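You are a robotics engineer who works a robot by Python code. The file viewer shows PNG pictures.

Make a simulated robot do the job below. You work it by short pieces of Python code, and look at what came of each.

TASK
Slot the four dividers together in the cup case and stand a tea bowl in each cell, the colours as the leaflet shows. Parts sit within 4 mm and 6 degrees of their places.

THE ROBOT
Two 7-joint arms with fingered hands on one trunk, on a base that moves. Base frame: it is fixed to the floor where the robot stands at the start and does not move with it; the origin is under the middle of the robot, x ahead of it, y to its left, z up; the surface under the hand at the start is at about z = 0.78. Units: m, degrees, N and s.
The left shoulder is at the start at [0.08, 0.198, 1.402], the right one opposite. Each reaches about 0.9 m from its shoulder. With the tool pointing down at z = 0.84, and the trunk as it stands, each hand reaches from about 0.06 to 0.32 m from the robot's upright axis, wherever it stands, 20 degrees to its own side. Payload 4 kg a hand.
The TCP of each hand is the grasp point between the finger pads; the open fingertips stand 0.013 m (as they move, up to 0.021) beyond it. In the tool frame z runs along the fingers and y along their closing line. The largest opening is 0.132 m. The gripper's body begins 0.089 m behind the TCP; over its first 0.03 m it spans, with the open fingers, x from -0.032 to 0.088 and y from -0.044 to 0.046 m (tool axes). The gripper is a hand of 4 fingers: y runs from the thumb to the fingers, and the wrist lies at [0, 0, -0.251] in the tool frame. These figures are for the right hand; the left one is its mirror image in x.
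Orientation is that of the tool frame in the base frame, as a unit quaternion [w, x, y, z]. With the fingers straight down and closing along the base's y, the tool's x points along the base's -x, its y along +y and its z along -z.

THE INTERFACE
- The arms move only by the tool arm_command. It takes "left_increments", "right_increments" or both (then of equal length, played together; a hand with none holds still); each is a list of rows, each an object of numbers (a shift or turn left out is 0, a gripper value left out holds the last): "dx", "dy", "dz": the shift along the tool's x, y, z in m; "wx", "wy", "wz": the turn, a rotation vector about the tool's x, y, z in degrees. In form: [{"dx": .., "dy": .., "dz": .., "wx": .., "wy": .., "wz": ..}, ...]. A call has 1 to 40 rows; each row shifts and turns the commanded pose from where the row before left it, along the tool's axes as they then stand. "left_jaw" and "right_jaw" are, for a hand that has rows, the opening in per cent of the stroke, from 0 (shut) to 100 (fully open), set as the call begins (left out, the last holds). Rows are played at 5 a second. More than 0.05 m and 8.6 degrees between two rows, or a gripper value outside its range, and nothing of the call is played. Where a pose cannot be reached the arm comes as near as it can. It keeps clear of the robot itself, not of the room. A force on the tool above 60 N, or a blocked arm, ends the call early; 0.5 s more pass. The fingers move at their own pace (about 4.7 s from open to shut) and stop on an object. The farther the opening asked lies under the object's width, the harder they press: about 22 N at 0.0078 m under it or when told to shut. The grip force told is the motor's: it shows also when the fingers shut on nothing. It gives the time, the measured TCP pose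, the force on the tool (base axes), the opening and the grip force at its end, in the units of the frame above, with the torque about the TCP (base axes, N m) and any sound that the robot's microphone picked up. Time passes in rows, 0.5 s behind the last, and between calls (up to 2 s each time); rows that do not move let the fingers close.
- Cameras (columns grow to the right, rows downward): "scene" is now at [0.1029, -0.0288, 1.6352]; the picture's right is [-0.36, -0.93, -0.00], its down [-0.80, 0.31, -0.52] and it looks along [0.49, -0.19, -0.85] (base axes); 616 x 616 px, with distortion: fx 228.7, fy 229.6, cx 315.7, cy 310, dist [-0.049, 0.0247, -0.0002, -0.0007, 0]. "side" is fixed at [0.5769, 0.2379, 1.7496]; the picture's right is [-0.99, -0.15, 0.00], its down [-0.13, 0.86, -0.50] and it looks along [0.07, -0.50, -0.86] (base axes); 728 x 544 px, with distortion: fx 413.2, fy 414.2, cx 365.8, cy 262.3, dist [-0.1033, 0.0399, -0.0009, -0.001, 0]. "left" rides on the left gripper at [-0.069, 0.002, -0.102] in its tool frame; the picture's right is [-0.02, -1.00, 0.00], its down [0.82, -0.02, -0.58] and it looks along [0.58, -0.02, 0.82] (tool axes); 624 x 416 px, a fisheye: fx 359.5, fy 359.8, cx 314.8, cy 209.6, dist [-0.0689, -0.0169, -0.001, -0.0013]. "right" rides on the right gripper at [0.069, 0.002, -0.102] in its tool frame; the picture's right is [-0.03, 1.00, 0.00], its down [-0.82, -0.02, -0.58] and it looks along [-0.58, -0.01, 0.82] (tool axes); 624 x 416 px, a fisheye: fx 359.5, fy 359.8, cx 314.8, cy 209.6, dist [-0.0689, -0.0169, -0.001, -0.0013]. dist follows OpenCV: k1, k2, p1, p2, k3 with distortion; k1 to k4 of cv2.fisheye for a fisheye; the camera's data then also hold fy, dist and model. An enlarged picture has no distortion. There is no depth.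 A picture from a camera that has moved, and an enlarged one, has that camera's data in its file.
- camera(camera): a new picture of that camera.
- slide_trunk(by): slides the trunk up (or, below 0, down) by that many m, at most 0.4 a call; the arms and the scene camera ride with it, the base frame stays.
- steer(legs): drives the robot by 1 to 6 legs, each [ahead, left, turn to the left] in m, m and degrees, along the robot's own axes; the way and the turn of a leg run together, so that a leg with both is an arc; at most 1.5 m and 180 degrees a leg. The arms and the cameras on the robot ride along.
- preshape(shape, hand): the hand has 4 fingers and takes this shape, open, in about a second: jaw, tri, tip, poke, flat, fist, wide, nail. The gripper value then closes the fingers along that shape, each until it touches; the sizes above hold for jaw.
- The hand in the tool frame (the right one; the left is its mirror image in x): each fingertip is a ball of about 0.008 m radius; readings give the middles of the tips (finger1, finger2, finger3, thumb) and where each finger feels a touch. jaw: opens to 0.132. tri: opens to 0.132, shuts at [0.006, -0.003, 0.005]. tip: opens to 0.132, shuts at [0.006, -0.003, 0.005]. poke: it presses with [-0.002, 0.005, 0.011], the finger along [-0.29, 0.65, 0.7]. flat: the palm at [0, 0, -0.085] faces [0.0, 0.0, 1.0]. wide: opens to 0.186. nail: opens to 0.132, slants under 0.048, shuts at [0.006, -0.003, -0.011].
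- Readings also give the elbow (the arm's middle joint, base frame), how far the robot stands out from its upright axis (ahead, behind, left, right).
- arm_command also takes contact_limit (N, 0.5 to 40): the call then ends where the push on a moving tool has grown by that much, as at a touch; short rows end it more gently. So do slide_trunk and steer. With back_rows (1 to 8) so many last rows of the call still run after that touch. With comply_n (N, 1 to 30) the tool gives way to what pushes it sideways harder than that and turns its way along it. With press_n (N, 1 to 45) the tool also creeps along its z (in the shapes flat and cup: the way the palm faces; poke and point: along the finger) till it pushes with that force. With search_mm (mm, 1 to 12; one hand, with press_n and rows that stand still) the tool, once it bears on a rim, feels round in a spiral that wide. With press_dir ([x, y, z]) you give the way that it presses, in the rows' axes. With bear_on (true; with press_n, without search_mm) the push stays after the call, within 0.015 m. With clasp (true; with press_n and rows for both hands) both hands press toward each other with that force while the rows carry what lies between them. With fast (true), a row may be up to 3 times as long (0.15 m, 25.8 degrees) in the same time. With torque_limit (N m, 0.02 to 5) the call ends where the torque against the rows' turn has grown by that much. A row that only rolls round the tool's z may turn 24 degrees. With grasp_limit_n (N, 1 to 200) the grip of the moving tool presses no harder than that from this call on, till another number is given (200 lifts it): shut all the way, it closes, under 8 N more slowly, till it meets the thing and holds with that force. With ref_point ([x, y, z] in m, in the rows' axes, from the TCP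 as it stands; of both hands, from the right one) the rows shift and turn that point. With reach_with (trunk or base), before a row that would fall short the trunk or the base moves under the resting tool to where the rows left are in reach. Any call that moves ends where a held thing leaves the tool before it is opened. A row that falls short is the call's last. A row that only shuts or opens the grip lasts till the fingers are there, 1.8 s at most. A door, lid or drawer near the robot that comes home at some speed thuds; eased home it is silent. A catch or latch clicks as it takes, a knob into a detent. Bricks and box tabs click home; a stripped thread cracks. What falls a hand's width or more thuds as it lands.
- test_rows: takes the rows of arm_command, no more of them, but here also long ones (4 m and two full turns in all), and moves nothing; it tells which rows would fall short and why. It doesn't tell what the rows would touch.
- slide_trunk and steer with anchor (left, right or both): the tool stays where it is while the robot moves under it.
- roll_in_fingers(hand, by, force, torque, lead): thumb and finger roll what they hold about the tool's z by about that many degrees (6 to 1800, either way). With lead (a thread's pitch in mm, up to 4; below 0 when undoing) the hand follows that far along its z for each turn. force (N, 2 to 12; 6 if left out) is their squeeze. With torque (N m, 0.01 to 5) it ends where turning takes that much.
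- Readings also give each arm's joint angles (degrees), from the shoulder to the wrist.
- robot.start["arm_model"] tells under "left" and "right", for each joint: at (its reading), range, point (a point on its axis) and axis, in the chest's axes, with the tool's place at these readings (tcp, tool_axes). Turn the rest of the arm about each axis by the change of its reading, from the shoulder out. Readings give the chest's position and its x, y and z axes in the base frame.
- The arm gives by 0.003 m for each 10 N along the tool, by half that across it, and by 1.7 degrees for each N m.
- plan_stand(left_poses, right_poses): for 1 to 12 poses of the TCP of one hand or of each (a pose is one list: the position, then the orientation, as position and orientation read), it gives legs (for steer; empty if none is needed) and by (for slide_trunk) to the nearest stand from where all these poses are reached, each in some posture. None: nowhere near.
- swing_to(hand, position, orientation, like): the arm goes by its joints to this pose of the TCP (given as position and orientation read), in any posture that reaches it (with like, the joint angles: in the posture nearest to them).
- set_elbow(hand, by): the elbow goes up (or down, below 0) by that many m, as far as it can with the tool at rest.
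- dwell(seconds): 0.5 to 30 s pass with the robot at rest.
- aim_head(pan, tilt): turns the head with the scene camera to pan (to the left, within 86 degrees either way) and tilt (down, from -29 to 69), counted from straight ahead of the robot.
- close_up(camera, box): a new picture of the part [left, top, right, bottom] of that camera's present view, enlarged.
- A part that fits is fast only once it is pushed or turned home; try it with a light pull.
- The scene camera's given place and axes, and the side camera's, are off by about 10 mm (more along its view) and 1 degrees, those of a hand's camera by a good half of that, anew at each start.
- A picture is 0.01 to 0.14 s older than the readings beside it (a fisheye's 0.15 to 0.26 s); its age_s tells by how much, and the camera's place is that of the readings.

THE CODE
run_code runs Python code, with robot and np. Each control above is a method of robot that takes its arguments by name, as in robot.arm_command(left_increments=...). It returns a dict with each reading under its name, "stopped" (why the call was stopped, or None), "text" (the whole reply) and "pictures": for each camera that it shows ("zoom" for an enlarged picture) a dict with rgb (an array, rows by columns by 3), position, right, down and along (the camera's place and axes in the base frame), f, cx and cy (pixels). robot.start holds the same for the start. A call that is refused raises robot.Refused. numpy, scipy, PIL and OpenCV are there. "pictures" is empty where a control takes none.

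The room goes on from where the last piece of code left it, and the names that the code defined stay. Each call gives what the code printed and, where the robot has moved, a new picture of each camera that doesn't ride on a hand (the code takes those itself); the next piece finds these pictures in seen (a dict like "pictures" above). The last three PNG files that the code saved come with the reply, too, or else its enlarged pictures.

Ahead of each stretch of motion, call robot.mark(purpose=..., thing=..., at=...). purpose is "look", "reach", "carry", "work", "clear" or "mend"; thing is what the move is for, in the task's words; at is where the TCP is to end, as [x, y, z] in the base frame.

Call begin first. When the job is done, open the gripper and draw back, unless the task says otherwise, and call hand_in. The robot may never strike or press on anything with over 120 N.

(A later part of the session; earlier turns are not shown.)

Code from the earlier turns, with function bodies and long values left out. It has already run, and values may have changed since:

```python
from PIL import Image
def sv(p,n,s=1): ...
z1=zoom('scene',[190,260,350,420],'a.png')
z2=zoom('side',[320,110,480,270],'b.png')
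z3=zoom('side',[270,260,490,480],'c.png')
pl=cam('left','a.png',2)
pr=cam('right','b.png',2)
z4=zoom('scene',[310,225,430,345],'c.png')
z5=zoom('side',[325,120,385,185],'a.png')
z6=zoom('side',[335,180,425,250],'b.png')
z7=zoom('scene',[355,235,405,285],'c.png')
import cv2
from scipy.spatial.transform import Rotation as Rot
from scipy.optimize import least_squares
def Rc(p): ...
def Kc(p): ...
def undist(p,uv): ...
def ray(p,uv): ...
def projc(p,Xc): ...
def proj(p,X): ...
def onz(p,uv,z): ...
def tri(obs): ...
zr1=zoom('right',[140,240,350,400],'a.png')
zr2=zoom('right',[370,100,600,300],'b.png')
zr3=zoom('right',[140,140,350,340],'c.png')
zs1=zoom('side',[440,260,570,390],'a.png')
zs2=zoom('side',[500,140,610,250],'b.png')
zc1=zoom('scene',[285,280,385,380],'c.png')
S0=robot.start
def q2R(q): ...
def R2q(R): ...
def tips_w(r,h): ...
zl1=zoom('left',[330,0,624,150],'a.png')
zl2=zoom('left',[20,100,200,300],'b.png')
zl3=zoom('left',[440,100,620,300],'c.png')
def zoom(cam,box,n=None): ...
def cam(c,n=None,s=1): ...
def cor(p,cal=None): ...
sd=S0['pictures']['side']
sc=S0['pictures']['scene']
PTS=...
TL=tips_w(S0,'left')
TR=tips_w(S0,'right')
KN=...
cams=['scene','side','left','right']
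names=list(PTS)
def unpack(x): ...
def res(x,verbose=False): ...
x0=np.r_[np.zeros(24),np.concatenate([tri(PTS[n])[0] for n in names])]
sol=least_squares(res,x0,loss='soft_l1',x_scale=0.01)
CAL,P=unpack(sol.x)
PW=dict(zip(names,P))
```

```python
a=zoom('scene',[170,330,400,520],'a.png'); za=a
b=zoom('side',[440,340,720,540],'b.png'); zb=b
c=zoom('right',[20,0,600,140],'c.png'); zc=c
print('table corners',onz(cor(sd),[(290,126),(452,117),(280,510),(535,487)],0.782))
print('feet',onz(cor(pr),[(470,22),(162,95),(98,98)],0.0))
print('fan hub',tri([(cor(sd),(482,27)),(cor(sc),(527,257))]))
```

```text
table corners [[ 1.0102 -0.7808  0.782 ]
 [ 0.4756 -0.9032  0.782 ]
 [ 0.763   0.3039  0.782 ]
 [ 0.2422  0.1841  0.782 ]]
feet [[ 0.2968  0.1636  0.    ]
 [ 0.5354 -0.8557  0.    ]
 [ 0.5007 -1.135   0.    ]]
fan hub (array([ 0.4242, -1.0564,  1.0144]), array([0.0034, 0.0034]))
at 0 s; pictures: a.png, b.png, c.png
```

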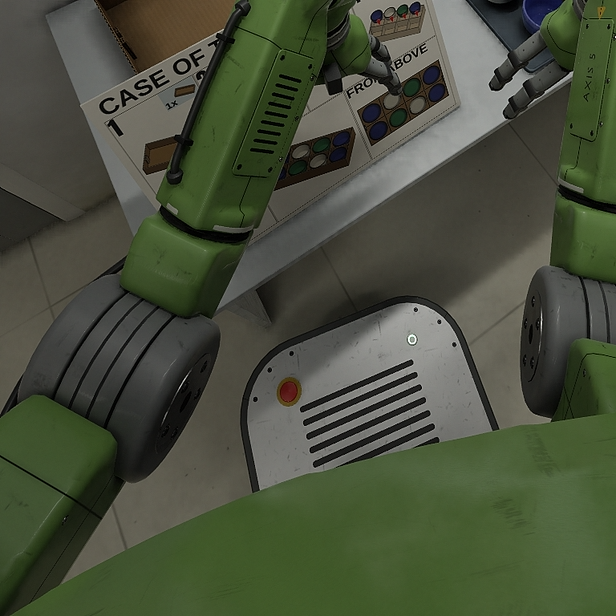

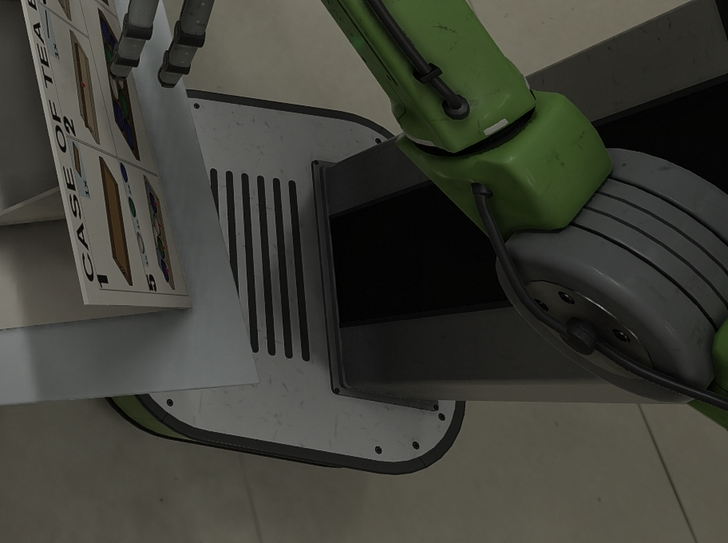

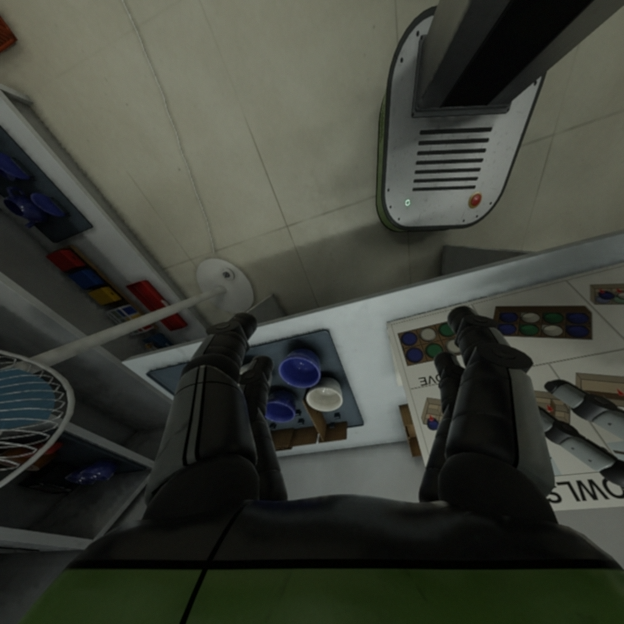

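```python
TA=np.radians(12.5)
def vu(X):
    X=np.array(X,float); return np.stack([X[...,0]*np.cos(TA)+X[...,1]*np.sin(TA),-X[...,0]*np.sin(TA)+X[...,1]*np.cos(TA)],-1)
def xy(v,u): return np.array([v*np.cos(TA)-u*np.sin(TA),v*np.sin(TA)+u*np.cos(TA)])
print('column foot',tri([(cor(zb),(333,392)),(cor(zc),(508,113))]),tri([(cor(zb),(311,162)),(cor(zc),(412,115))]))
print('estop',tri([(cor(za),(289,390)),(cor(zc),(475,201))]))
print('base',onz(cor(zc),[(420,231),(380,160),(520,140)],0.25))
AM=S0['arm_model']
def fk(h,q,full=False):
    m=AM[h]; R=np.eye(3); t=np.zeros(3); pts=[]
    for i in range(7):
        p=np.array(m['point'][i]); a=np.array(m['axis'][i]); a/=np.linalg.norm(a)
        pts.append(R@p+t)
        Ri=Rot.from_rotvec(a*np.radians(q[i]-m['at'][i])).as_matrix()
        t=R@(p-Ri@p)+t; R=R@Ri
    P=R@np.array(m['tcp'])+t; Rt=R@np.array(m['tool_axes']).T
    return (P,Rt,np.array(pts)) if full else (P,Rt)
def Rdown(yaw): return Rot.from_euler('z',yaw,degrees=True).as_matrix()@np.diag([-1.,1,-1])
def row(P0,R0,P1,R1):
    d=R0.T@(np.array(P1)-P0); w=np.degrees(Rot.from_matrix(R0.T@R1).as_rotvec())
    return dict(zip(('dx','dy','dz','wx','wy','wz'),map(float,np.r_[d,w])))
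P0=np.array(S0['left_position']);R0=q2R(S0['left_orientation'])
for tgt in ([0.5,0.2,0.845],[0.6,0.2,0.845],[0.64,0.2,0.845],[0.68,0.2,0.845],[0.17,0.08,0.83]):
    r=robot.test_rows(left_increments=[row(P0,R0,tgt,Rdown(0))]); print(tgt,{k:v for k,v in r.items() if k!='pictures'})
```

```text
column foot (array([-0.0568,  0.1488,  0.2575]), array([0.0025, 0.0025])) (array([-0.0602, -0.1447,  0.2489]), array([0.0004, 0.0004]))
estop (array([0.1434, 0.1279, 0.2548]), array([0.0024, 0.0024]))
base [[ 0.2327 -0.0589  0.25  ]
 [ 0.0325 -0.238   0.25  ]
 [-0.0018  0.2196  0.25  ]]
[0.5, 0.2, 0.845] {'stopped': None, 'text': 'every row is in reach\nleft fingertips at the last pose, as now bent (base frame): [[0.517, 0.274, 0.84], [0.481, 0.274, 0.84], [0.48, 0.126, 0.841], [0.516, 0.126, 0.84]]', 'every row is in reach': '', 'left fingertips at the last pose, as now bent (base frame)': [[0.517, 0.274, 0.84], [0.481, 0.274, 0.84], [0.48, 0.126, 0.841], [0.516, 0.126, 0.84]]}
[0.6, 0.2, 0.845] {'stopped': None, 'text': 'every row is in reach\nleft fingertips at the last pose, as now bent (base frame): [[0.617, 0.274, 0.84], [0.581, 0.274, 0.84], [0.58, 0.126, 0.84], [0.616, 0.126, 0.84]]', 'every row is in reach': '', 'left fingertips at the last pose, as now bent (base frame)': [[0.617, 0.274, 0.84], [0.581, 0.274, 0.84], [0.58, 0.126, 0.84], [0.616, 0.126, 0.84]]}
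[0.64, 0.2, 0.845] {'stopped': None, 'text': 'every row is in reach\nleft fingertips at the last pose, as now bent (base frame): [[0.657, 0.274, 0.84], [0.621, 0.274, 0.84], [0.62, 0.126, 0.84], [0.656, 0.126, 0.84]]', 'every row is in reach': '', 'left fingertips at the last pose, as now bent (base frame)': [[0.657, 0.274, 0.84], [0.621, 0.274, 0.84], [0.62, 0.126, 0.84], [0.656, 0.126, 0.84]]}
[0.68, 0.2, 0.845] {'stopped': None, 'text': 'left hand would fall short: row 1 (row 1: the arm is stretched; short by 0.033 m and 0.0 degrees; the last pose is in reach with the trunk moved by -0.1 m; with reach_with the robot looks for a place from which the rows are in reach)\nleft fingertips at the last pose, as now bent (base frame): [[0.697, 0.274, 0.84], [0.661, 0.274, 0.84], [0.66, 0.126, 0.84], [0.696, 0.126, 0.84]]', 'left hand would fall short': 'row 1 (row 1: the arm is stretched; short by 0.033 m and 0.0 degrees; the last pose is in reach with the trunk moved by -0.1 m; with reach_with the robot looks for a place from which the rows are in reach)', 'left fingertips at the last pose, as now bent (base frame)': [[0.697, 0.274, 0.84], [0.661, 0.274, 0.84], [0.66, 0.126, 0.84], [0.696, 0.126, 0.84]]}
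[0.17, 0.08, 0.83] {'stopped': None, 'text': 'every row is in reach\nleft fingertips at the last pose, as now bent (base frame): [[0.186, 0.154, 0.826], [0.15, 0.154, 0.826], [0.15, 0.006, 0.826], [0.186, 0.006, 0.826]]', 'every row is in reach': '', 'left fingertips at the last pose, as now bent (base frame)': [[0.186, 0.154, 0.826], [0.15, 0.154, 0.826], [0.15, 0.006, 0.826], [0.186, 0.006, 0.826]]}
at 0 s; pictures: scene, side
```

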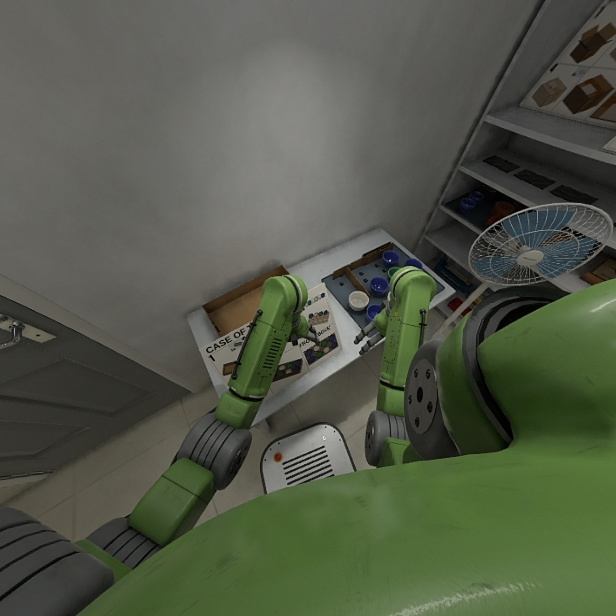

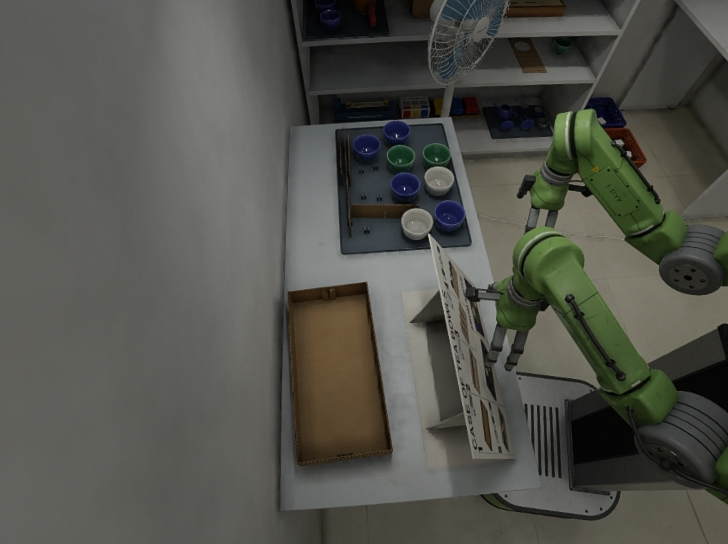

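```python
def svg(p,n,g=0.6,crop=None,s=1):
    a=(255*(p['rgb']/255.)**g).astype(np.uint8); im=Image.fromarray(a)
    if crop: im=im.crop(crop)
    if s!=1: im=im.resize((int(im.width*s),int(im.height*s)),Image.BICUBIC)
    im.save(n)
zg1=zoom('side',[282,262,378,334]); svg(zg1,'a.png',s=2)
zg2=zoom('side',[290,415,398,496]); svg(zg2,'b.png',s=2)
zg3=zoom('scene',[195,255,300,345]); svg(zg3,'c.png',s=2)
```

```text
at 0 s; pictures: a.png, b.png, c.png
```

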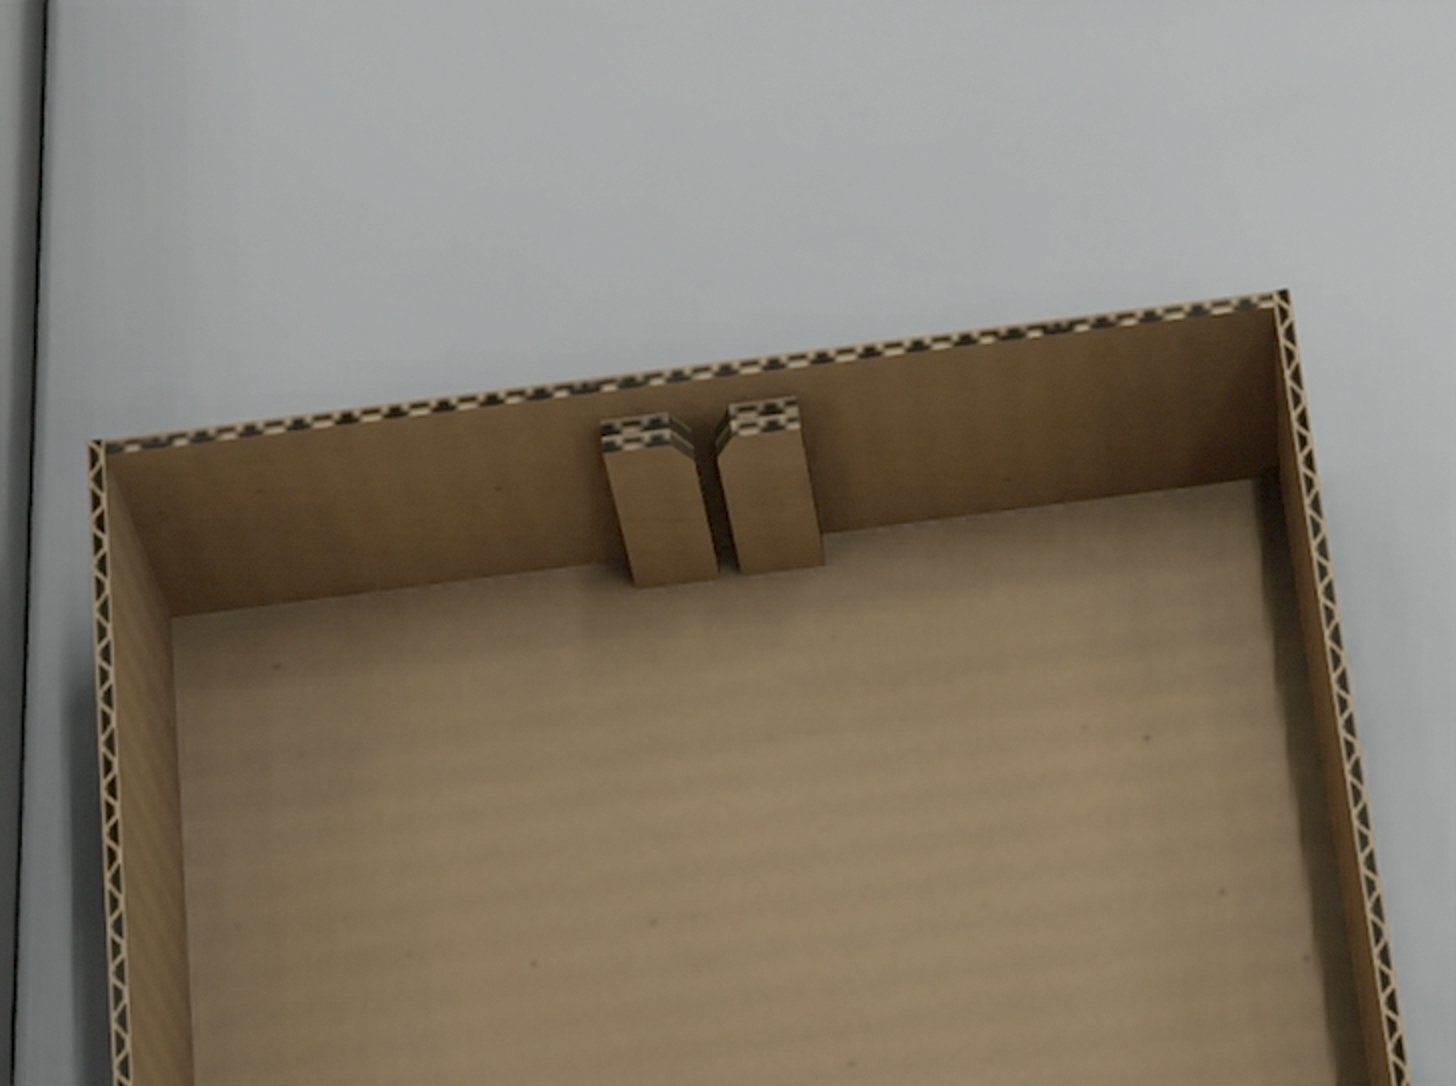

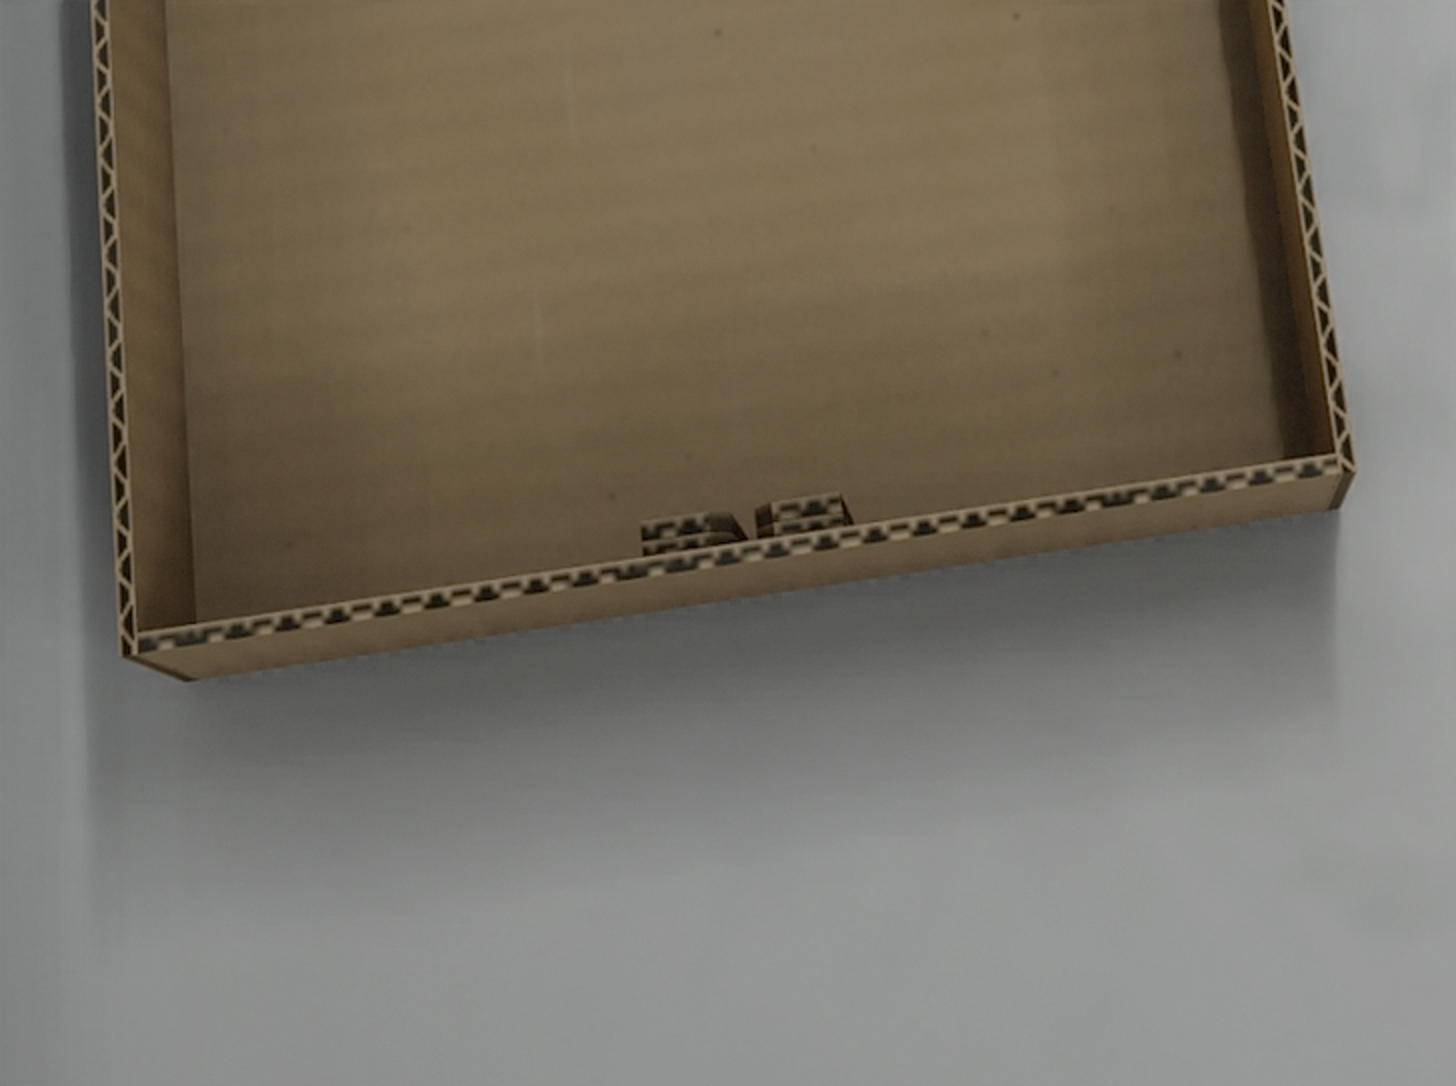

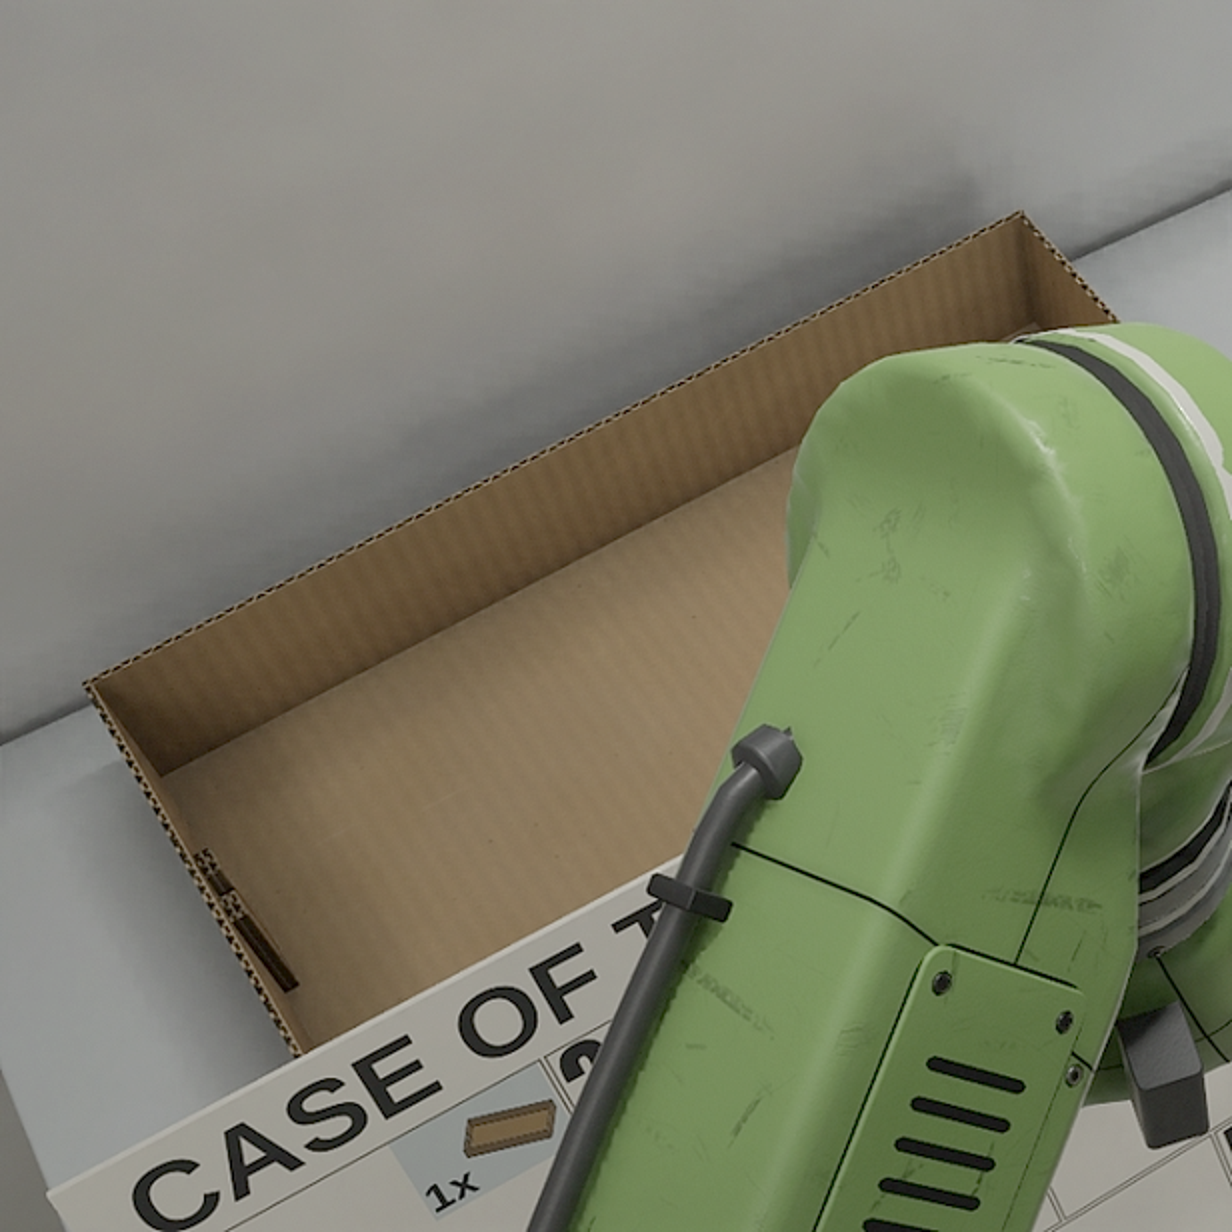

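```python
def h2(uv,s=2,o=(0,0)): return (np.array(uv,float)+0.5)/s-0.5+np.array(o)
print('FL',tri([(cor(zg2),h2((122,657))),(cor(zg3),h2((82,684)))]))
print('FR',tri([(cor(zg1),h2((88,440))),(cor(zg3),h2((1023,210)))]))
print('guide L far top inner',tri([(cor(zg2),h2((641,521))),(cor(zg3),h2((210,849)))]))
C4=np.r_[onz(cor(zg1),h2([(88,440),(1289,289)]),0.8475),onz(cor(zg2),h2([(1356,470),(122,657)]),0.8465)]
print(C4,[np.linalg.norm(C4[i]-C4[i-1]) for i in range(4)],vu(C4))
print('floor',onz(cor(zg1),h2([(172,617),(1279,476),(719,579),(741,575),(636,587),(825,565)]),0.786))
print('wall',vu(onz(cor(zg1),h2([(48,10),(14,1070)]),0.782)))
zb1=zoom('side',[395,195,470,245]); svg(zb1,'a.png',s=2)
zb2=zoom('right',[205,250,305,335]); svg(zb2,'b.png',s=2)
zb3=zoom('left',[570,10,624,110]); svg(zb3,'c.png',s=2)
```

```text
FL (array([0.7373, 0.2146, 0.8466]), array([0.0006, 0.0006]))
FR (array([ 0.8469, -0.1563,  0.8469]), array([0.0005, 0.0005]))
guide L far top inner (array([0.6618, 0.1829, 0.8364]), array([0.0007, 0.0007]))
[[ 0.8469 -0.1565  0.8475]
 [ 0.661  -0.2118  0.8475]
 [ 0.5511  0.1585  0.8465]
 [ 0.7376  0.2141  0.8465]] [np.float64(0.3864058222767459), np.float64(0.19397771804245098), np.float64(0.3862180371911633), np.float64(0.19456581600147888)] [[ 0.793  -0.3361]
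 [ 0.5995 -0.3498]
 [ 0.5724  0.0355]
 [ 0.7664  0.0494]]
floor [[ 0.8428 -0.1536  0.786 ]
 [ 0.6625 -0.2071  0.786 ]
 [ 0.753  -0.1742  0.786 ]
 [ 0.7495 -0.1754  0.786 ]
 [ 0.7666 -0.1706  0.786 ]
 [ 0.7358 -0.1794  0.786 ]]
wall [[ 0.8152 -0.4542]
 [ 0.8141 -0.2554]]
at 0 s; pictures: a.png, b.png, c.png
```

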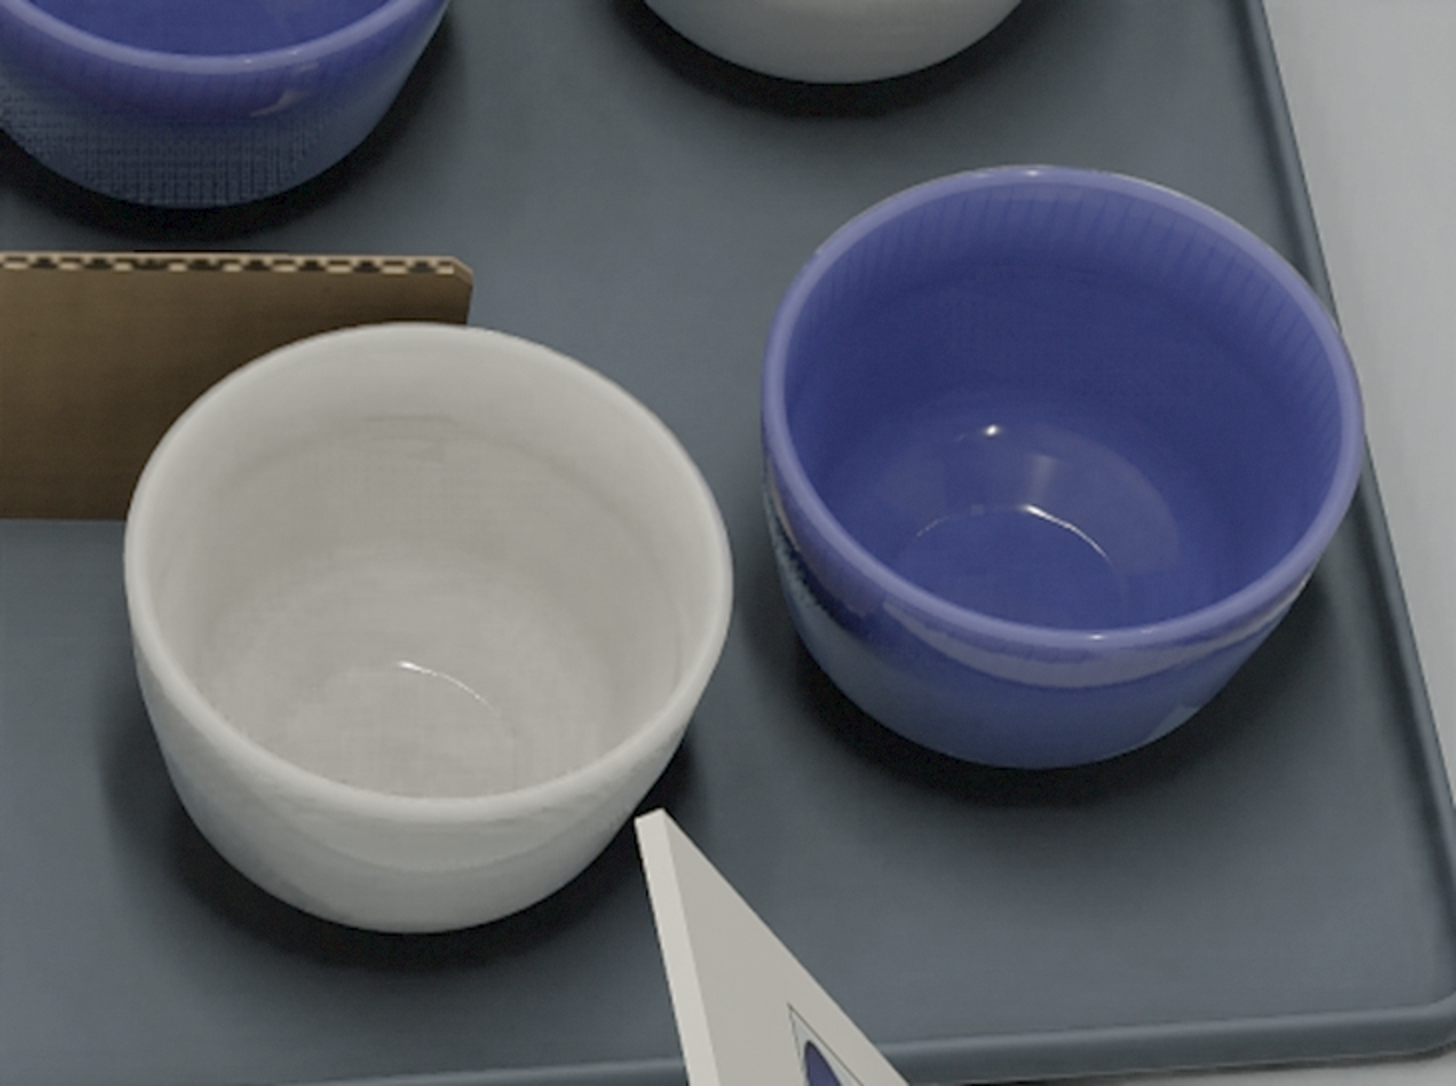

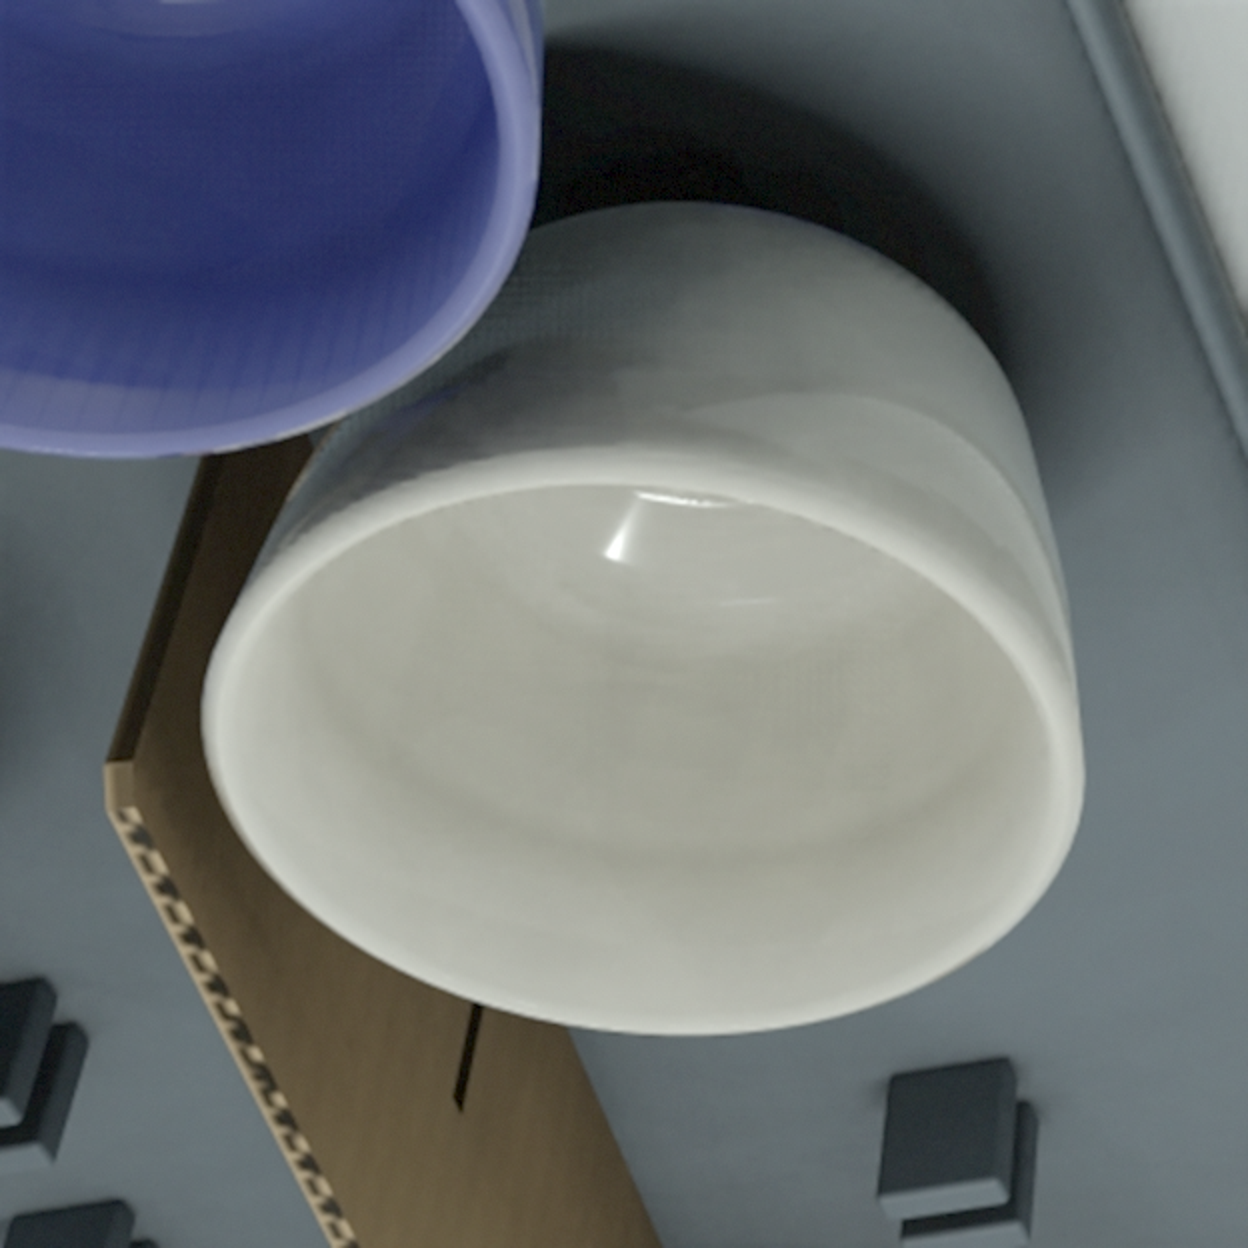

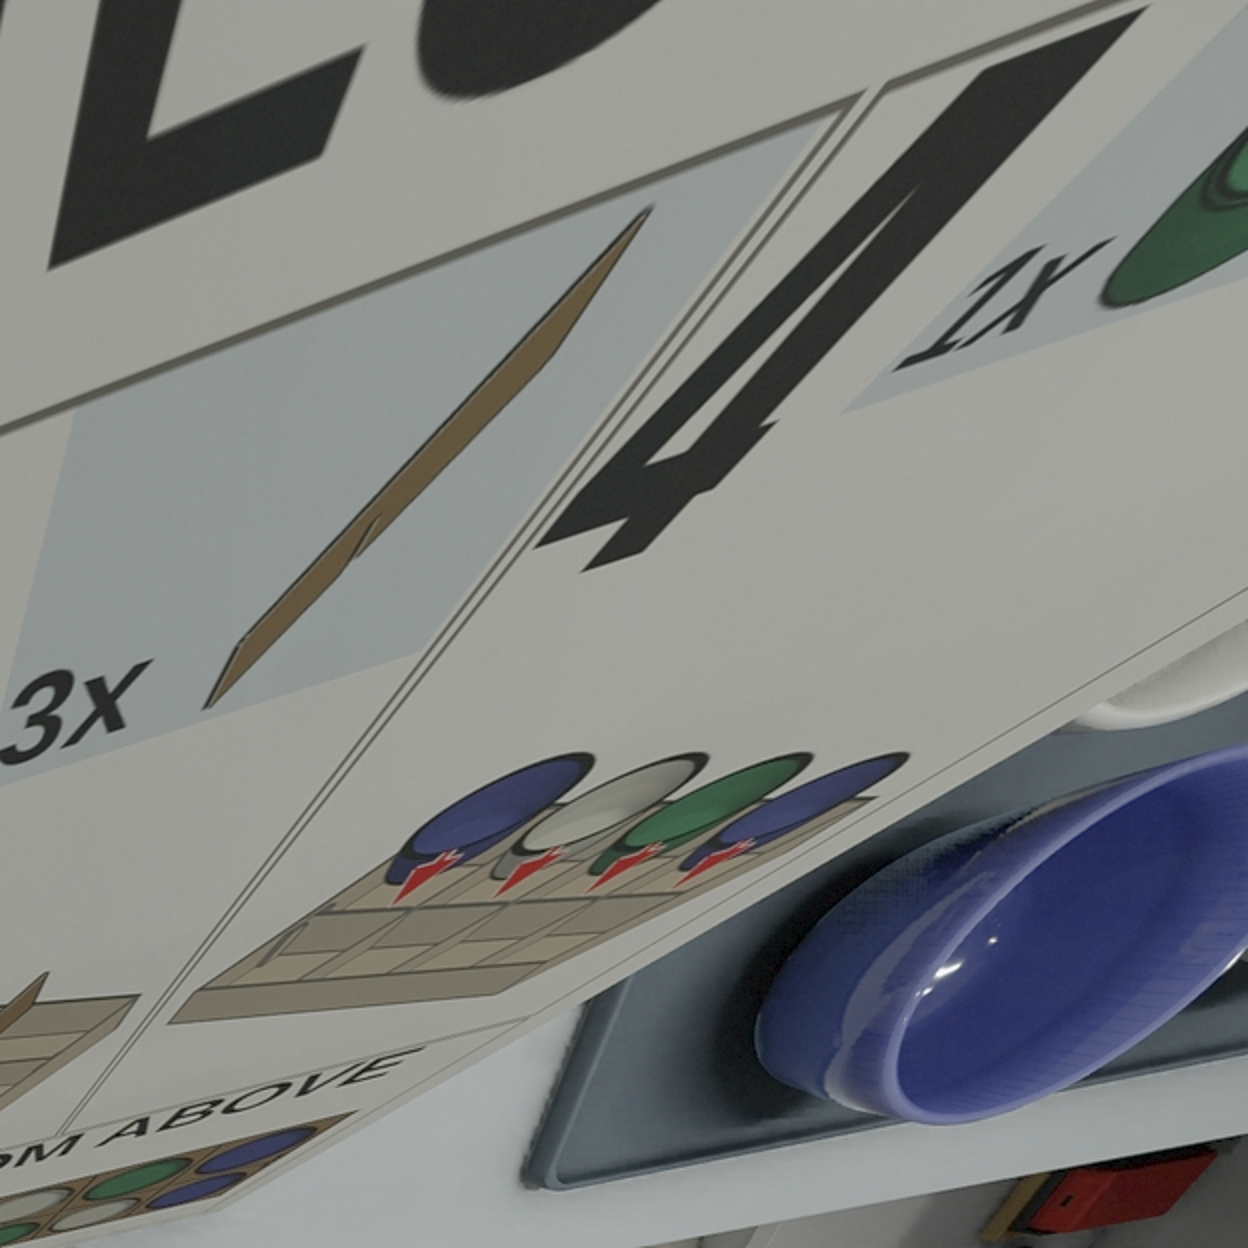

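```python
from scipy.ndimage import map_coordinates, gaussian_filter
def smooth(p):
    if '_s' not in p: p['_s']=gaussian_filter(255*(p['rgb']/255.)**0.6,(0.8,0.8,0))
    return p['_s']
def snap(p,uv,n,k):
    im=smooth(p); ts=np.arange(-k,k+.01,0.25)
    P=uv[:,None,:]+ts[None,:,None]*n[:,None,:]
    pr_=np.stack([map_coordinates(im[...,c],[P[...,1],P[...,0]],order=1,mode='nearest') for c in range(3)],-1)
    pr_=gaussian_filter(pr_,(0,2,0),mode='nearest')
    g=np.linalg.norm(np.gradient(pr_,axis=1),axis=-1)*4
    i=g.argmax(1); H,W=im.shape[:2]
    ok=(i>0)&(i<len(ts)-1)&(uv[:,0]>k)&(uv[:,0]<W-k)&(uv[:,1]>k)&(uv[:,1]<H-k)&(g.max(1)>3)
    return uv+ts[i][:,None]*n,ok
def rim_pts(p,c,Rm,rt=0.0016,N=90,tilt=(0,0)):
    # silhouette of the rim torus on the side away from the camera
    a=np.linspace(0,2*np.pi,N,endpoint=False); e=np.c_[np.cos(a),np.sin(a),0*a]; t=np.c_[-np.sin(a),np.cos(a),0*a]
    Rt=Rot.from_rotvec([tilt[0],tilt[1],0]).as_matrix(); e=e@Rt.T; t=t@Rt.T
    X=np.array(c)+Rm*e; d=X-p['position']; n=np.cross(t,d); n/=np.linalg.norm(n,axis=1,keepdims=True)
    n*=np.sign(n[:,2:3]+0.1*np.sum(n*e,1,keepdims=True))
    uv=proj(p,X+rt*n); tt=proj(p,X+rt*n+1e-4*t)-uv; nn=np.c_[tt[:,1],-tt[:,0]]; nn/=np.linalg.norm(nn,axis=1,keepdims=True)
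    return uv,nn
def fit_rim(ps,c,Rm=0.04,free=(0,1,2,3),ks=(0.003,0.002,0.001,0.001),tilt=(0,0)):
    x=np.r_[c,Rm,tilt].astype(float); free=list(free)
    for p in ps: smooth(p)
    pc=[cor(p) for p in ps]
    for km in ks:
        D=[]
        for p in pc:
            sc_=p['f']/np.linalg.norm(x[:3]-p['position'])
            uv,n=rim_pts(p,x[:3],x[3],tilt=x[4:]); s,ok=snap(p,uv,n,max(2,km*sc_)); D.append((s,n,ok,sc_))
        def f(y):
            xx=x.copy(); xx[free]=y
            return np.concatenate([(np.sum((rim_pts(p,xx[:3],xx[3],tilt=xx[4:])[0]-s)*n,1)/sc_*1000)[ok] for p,(s,n,ok,sc_) in zip(pc,D)])
        so=least_squares(f,x[free],loss='cauchy',f_scale=0.3,x_scale=0.001); x[free]=so.x
    return x,np.median(np.abs(so.fun)),len(so.fun)
def draw(p,n,curves=(),pts=(),s=2,g=0.6,crop=None):
    a=(255*(p['rgb']/255.)**g).astype(np.uint8); o=np.zeros(2)
    if crop: a=a[crop[1]:crop[3],crop[0]:crop[2]]; o=np.array(crop[:2])
    a=cv2.resize(a,None,fx=s,fy=s,interpolation=cv2.INTER_CUBIC); pc=cor(p)
    cols=[(255,0,0),(0,255,0),(0,255,255),(255,255,0),(255,0,255)]
    for i,c in enumerate(curves):
        uv=(proj(pc,c)-o+0.5)*s-0.5; cv2.polylines(a,[np.round(np.clip(uv,-1e4,1e4)*16).astype(np.int32)],False,cols[i%5],1,cv2.LINE_AA,4)
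    for X in pts:
        uv=(proj(pc,X)[0]-o+0.5)*s-0.5; cv2.circle(a,tuple(int(v) for v in np.round(np.clip(uv,-1e4,1e4)*16)),40,(255,0,0),1,cv2.LINE_AA,4)
    if n: Image.fromarray(a).save(n)
    return a
def circ(c,r): a=np.linspace(0,2*np.pi,80); return np.array(c)+r*np.c_[np.cos(a),np.sin(a),0*a]
print('W1',fit_rim([zb1,zb2,z4,zc1],PW['W1']))
print('Bl1',fit_rim([zb1,zr3,zb3],PW['Bl1']))
print('Bl2',fit_rim([z2,z4,zr1],PW['Bl2']))
print('Bl3',fit_rim([z5,z7],PW['Bl3']))
x=fit_rim([zb1,zb2,z4,zc1],PW['W1'])[0]
draw(zb2,'a.png',[circ(x[:3]-[0,0,d],r) for d,r in ((0,x[3]+.0016),(0.01,x[3]+.0003),(0.02,x[3]-.001),(0.03,x[3]-.0028),(0.04,x[3]-.006))])
```

```text
W1 (array([ 0.5573, -0.411 ,  0.8431,  0.0402,  0.    ,  0.    ]), np.float64(0.16022704840497215), 360)
Bl1 (array([ 0.4718, -0.4512,  0.8431,  0.0404,  0.    ,  0.    ]), np.float64(0.31523825644764014), 245)
Bl2 (array([ 0.6018, -0.5337,  0.8431,  0.0401,  0.    ,  0.    ]), np.float64(0.21043350679166337), 263)
Bl3 (array([ 0.733 , -0.6704,  0.8432,  0.0401,  0.    ,  0.    ]), np.float64(0.1493554004806571), 180)
at 0 s; pictures: a.png
```

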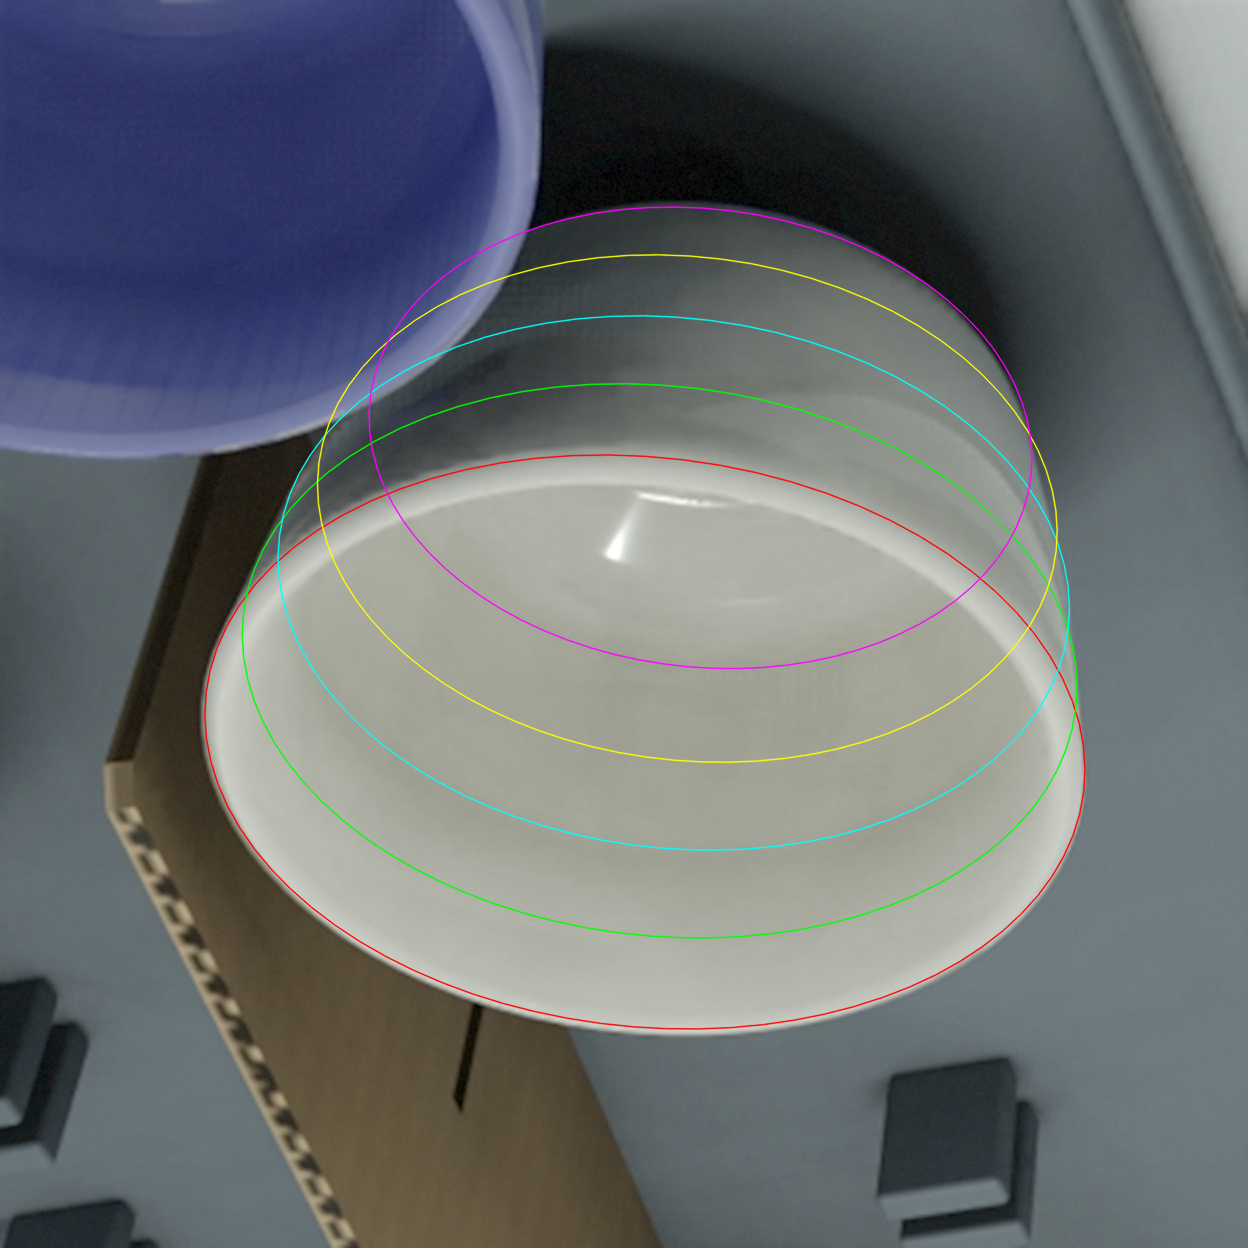

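```python
zb4=zoom('side',[378,115,462,200])
BW={}
for n,uv in dict(W1=(418.5,376.5),Bl1=(528.5,349.5),Bl2=(379.5,253),Bl3=(250,120),Bl4=(351,70),G1=(364,158),G2=(485,151),W2=(493,232)).items():
    c0=onz(cor(z2),uv,0.8431)[0]
    x,e,k=fit_rim([z2]+([zb4] if n in('Bl4','G1','G2','W2','Bl2') else []),c0,0.0402,free=(0,1)); BW[n]=x[:3]; print(n,x[:3],vu(x[:3]),round(e,2),k)
zf1=zoom('side',[410,0,530,100]); svg(zf1,'a.png')
zf2=zoom('scene',[460,170,616,310]); svg(zf2,'b.png')
```

```text
W1 [ 0.5572 -0.4107  0.8431] [ 0.4551 -0.5215] 0.01 90
Bl1 [ 0.472  -0.4513  0.8431] [ 0.3631 -0.5428] 0.2 90
Bl2 [ 0.6015 -0.5331  0.8431] [ 0.4718 -0.6507] 0.2 180
Bl3 [ 0.733  -0.6707  0.8431] [ 0.5705 -0.8134] 0.22 90
Bl4 [ 0.6504 -0.7457  0.8431] [ 0.4735 -0.8688] 0.19 180
G1 [ 0.626  -0.6395  0.8431] [ 0.4728 -0.7598] 0.22 180
G2 [ 0.521  -0.664   0.8431] [ 0.365 -0.761] 0.23 180
W2 [ 0.508  -0.571   0.8431] [ 0.3723 -0.6674] 0.17 180
at 0 s; pictures: a.png, b.png
```

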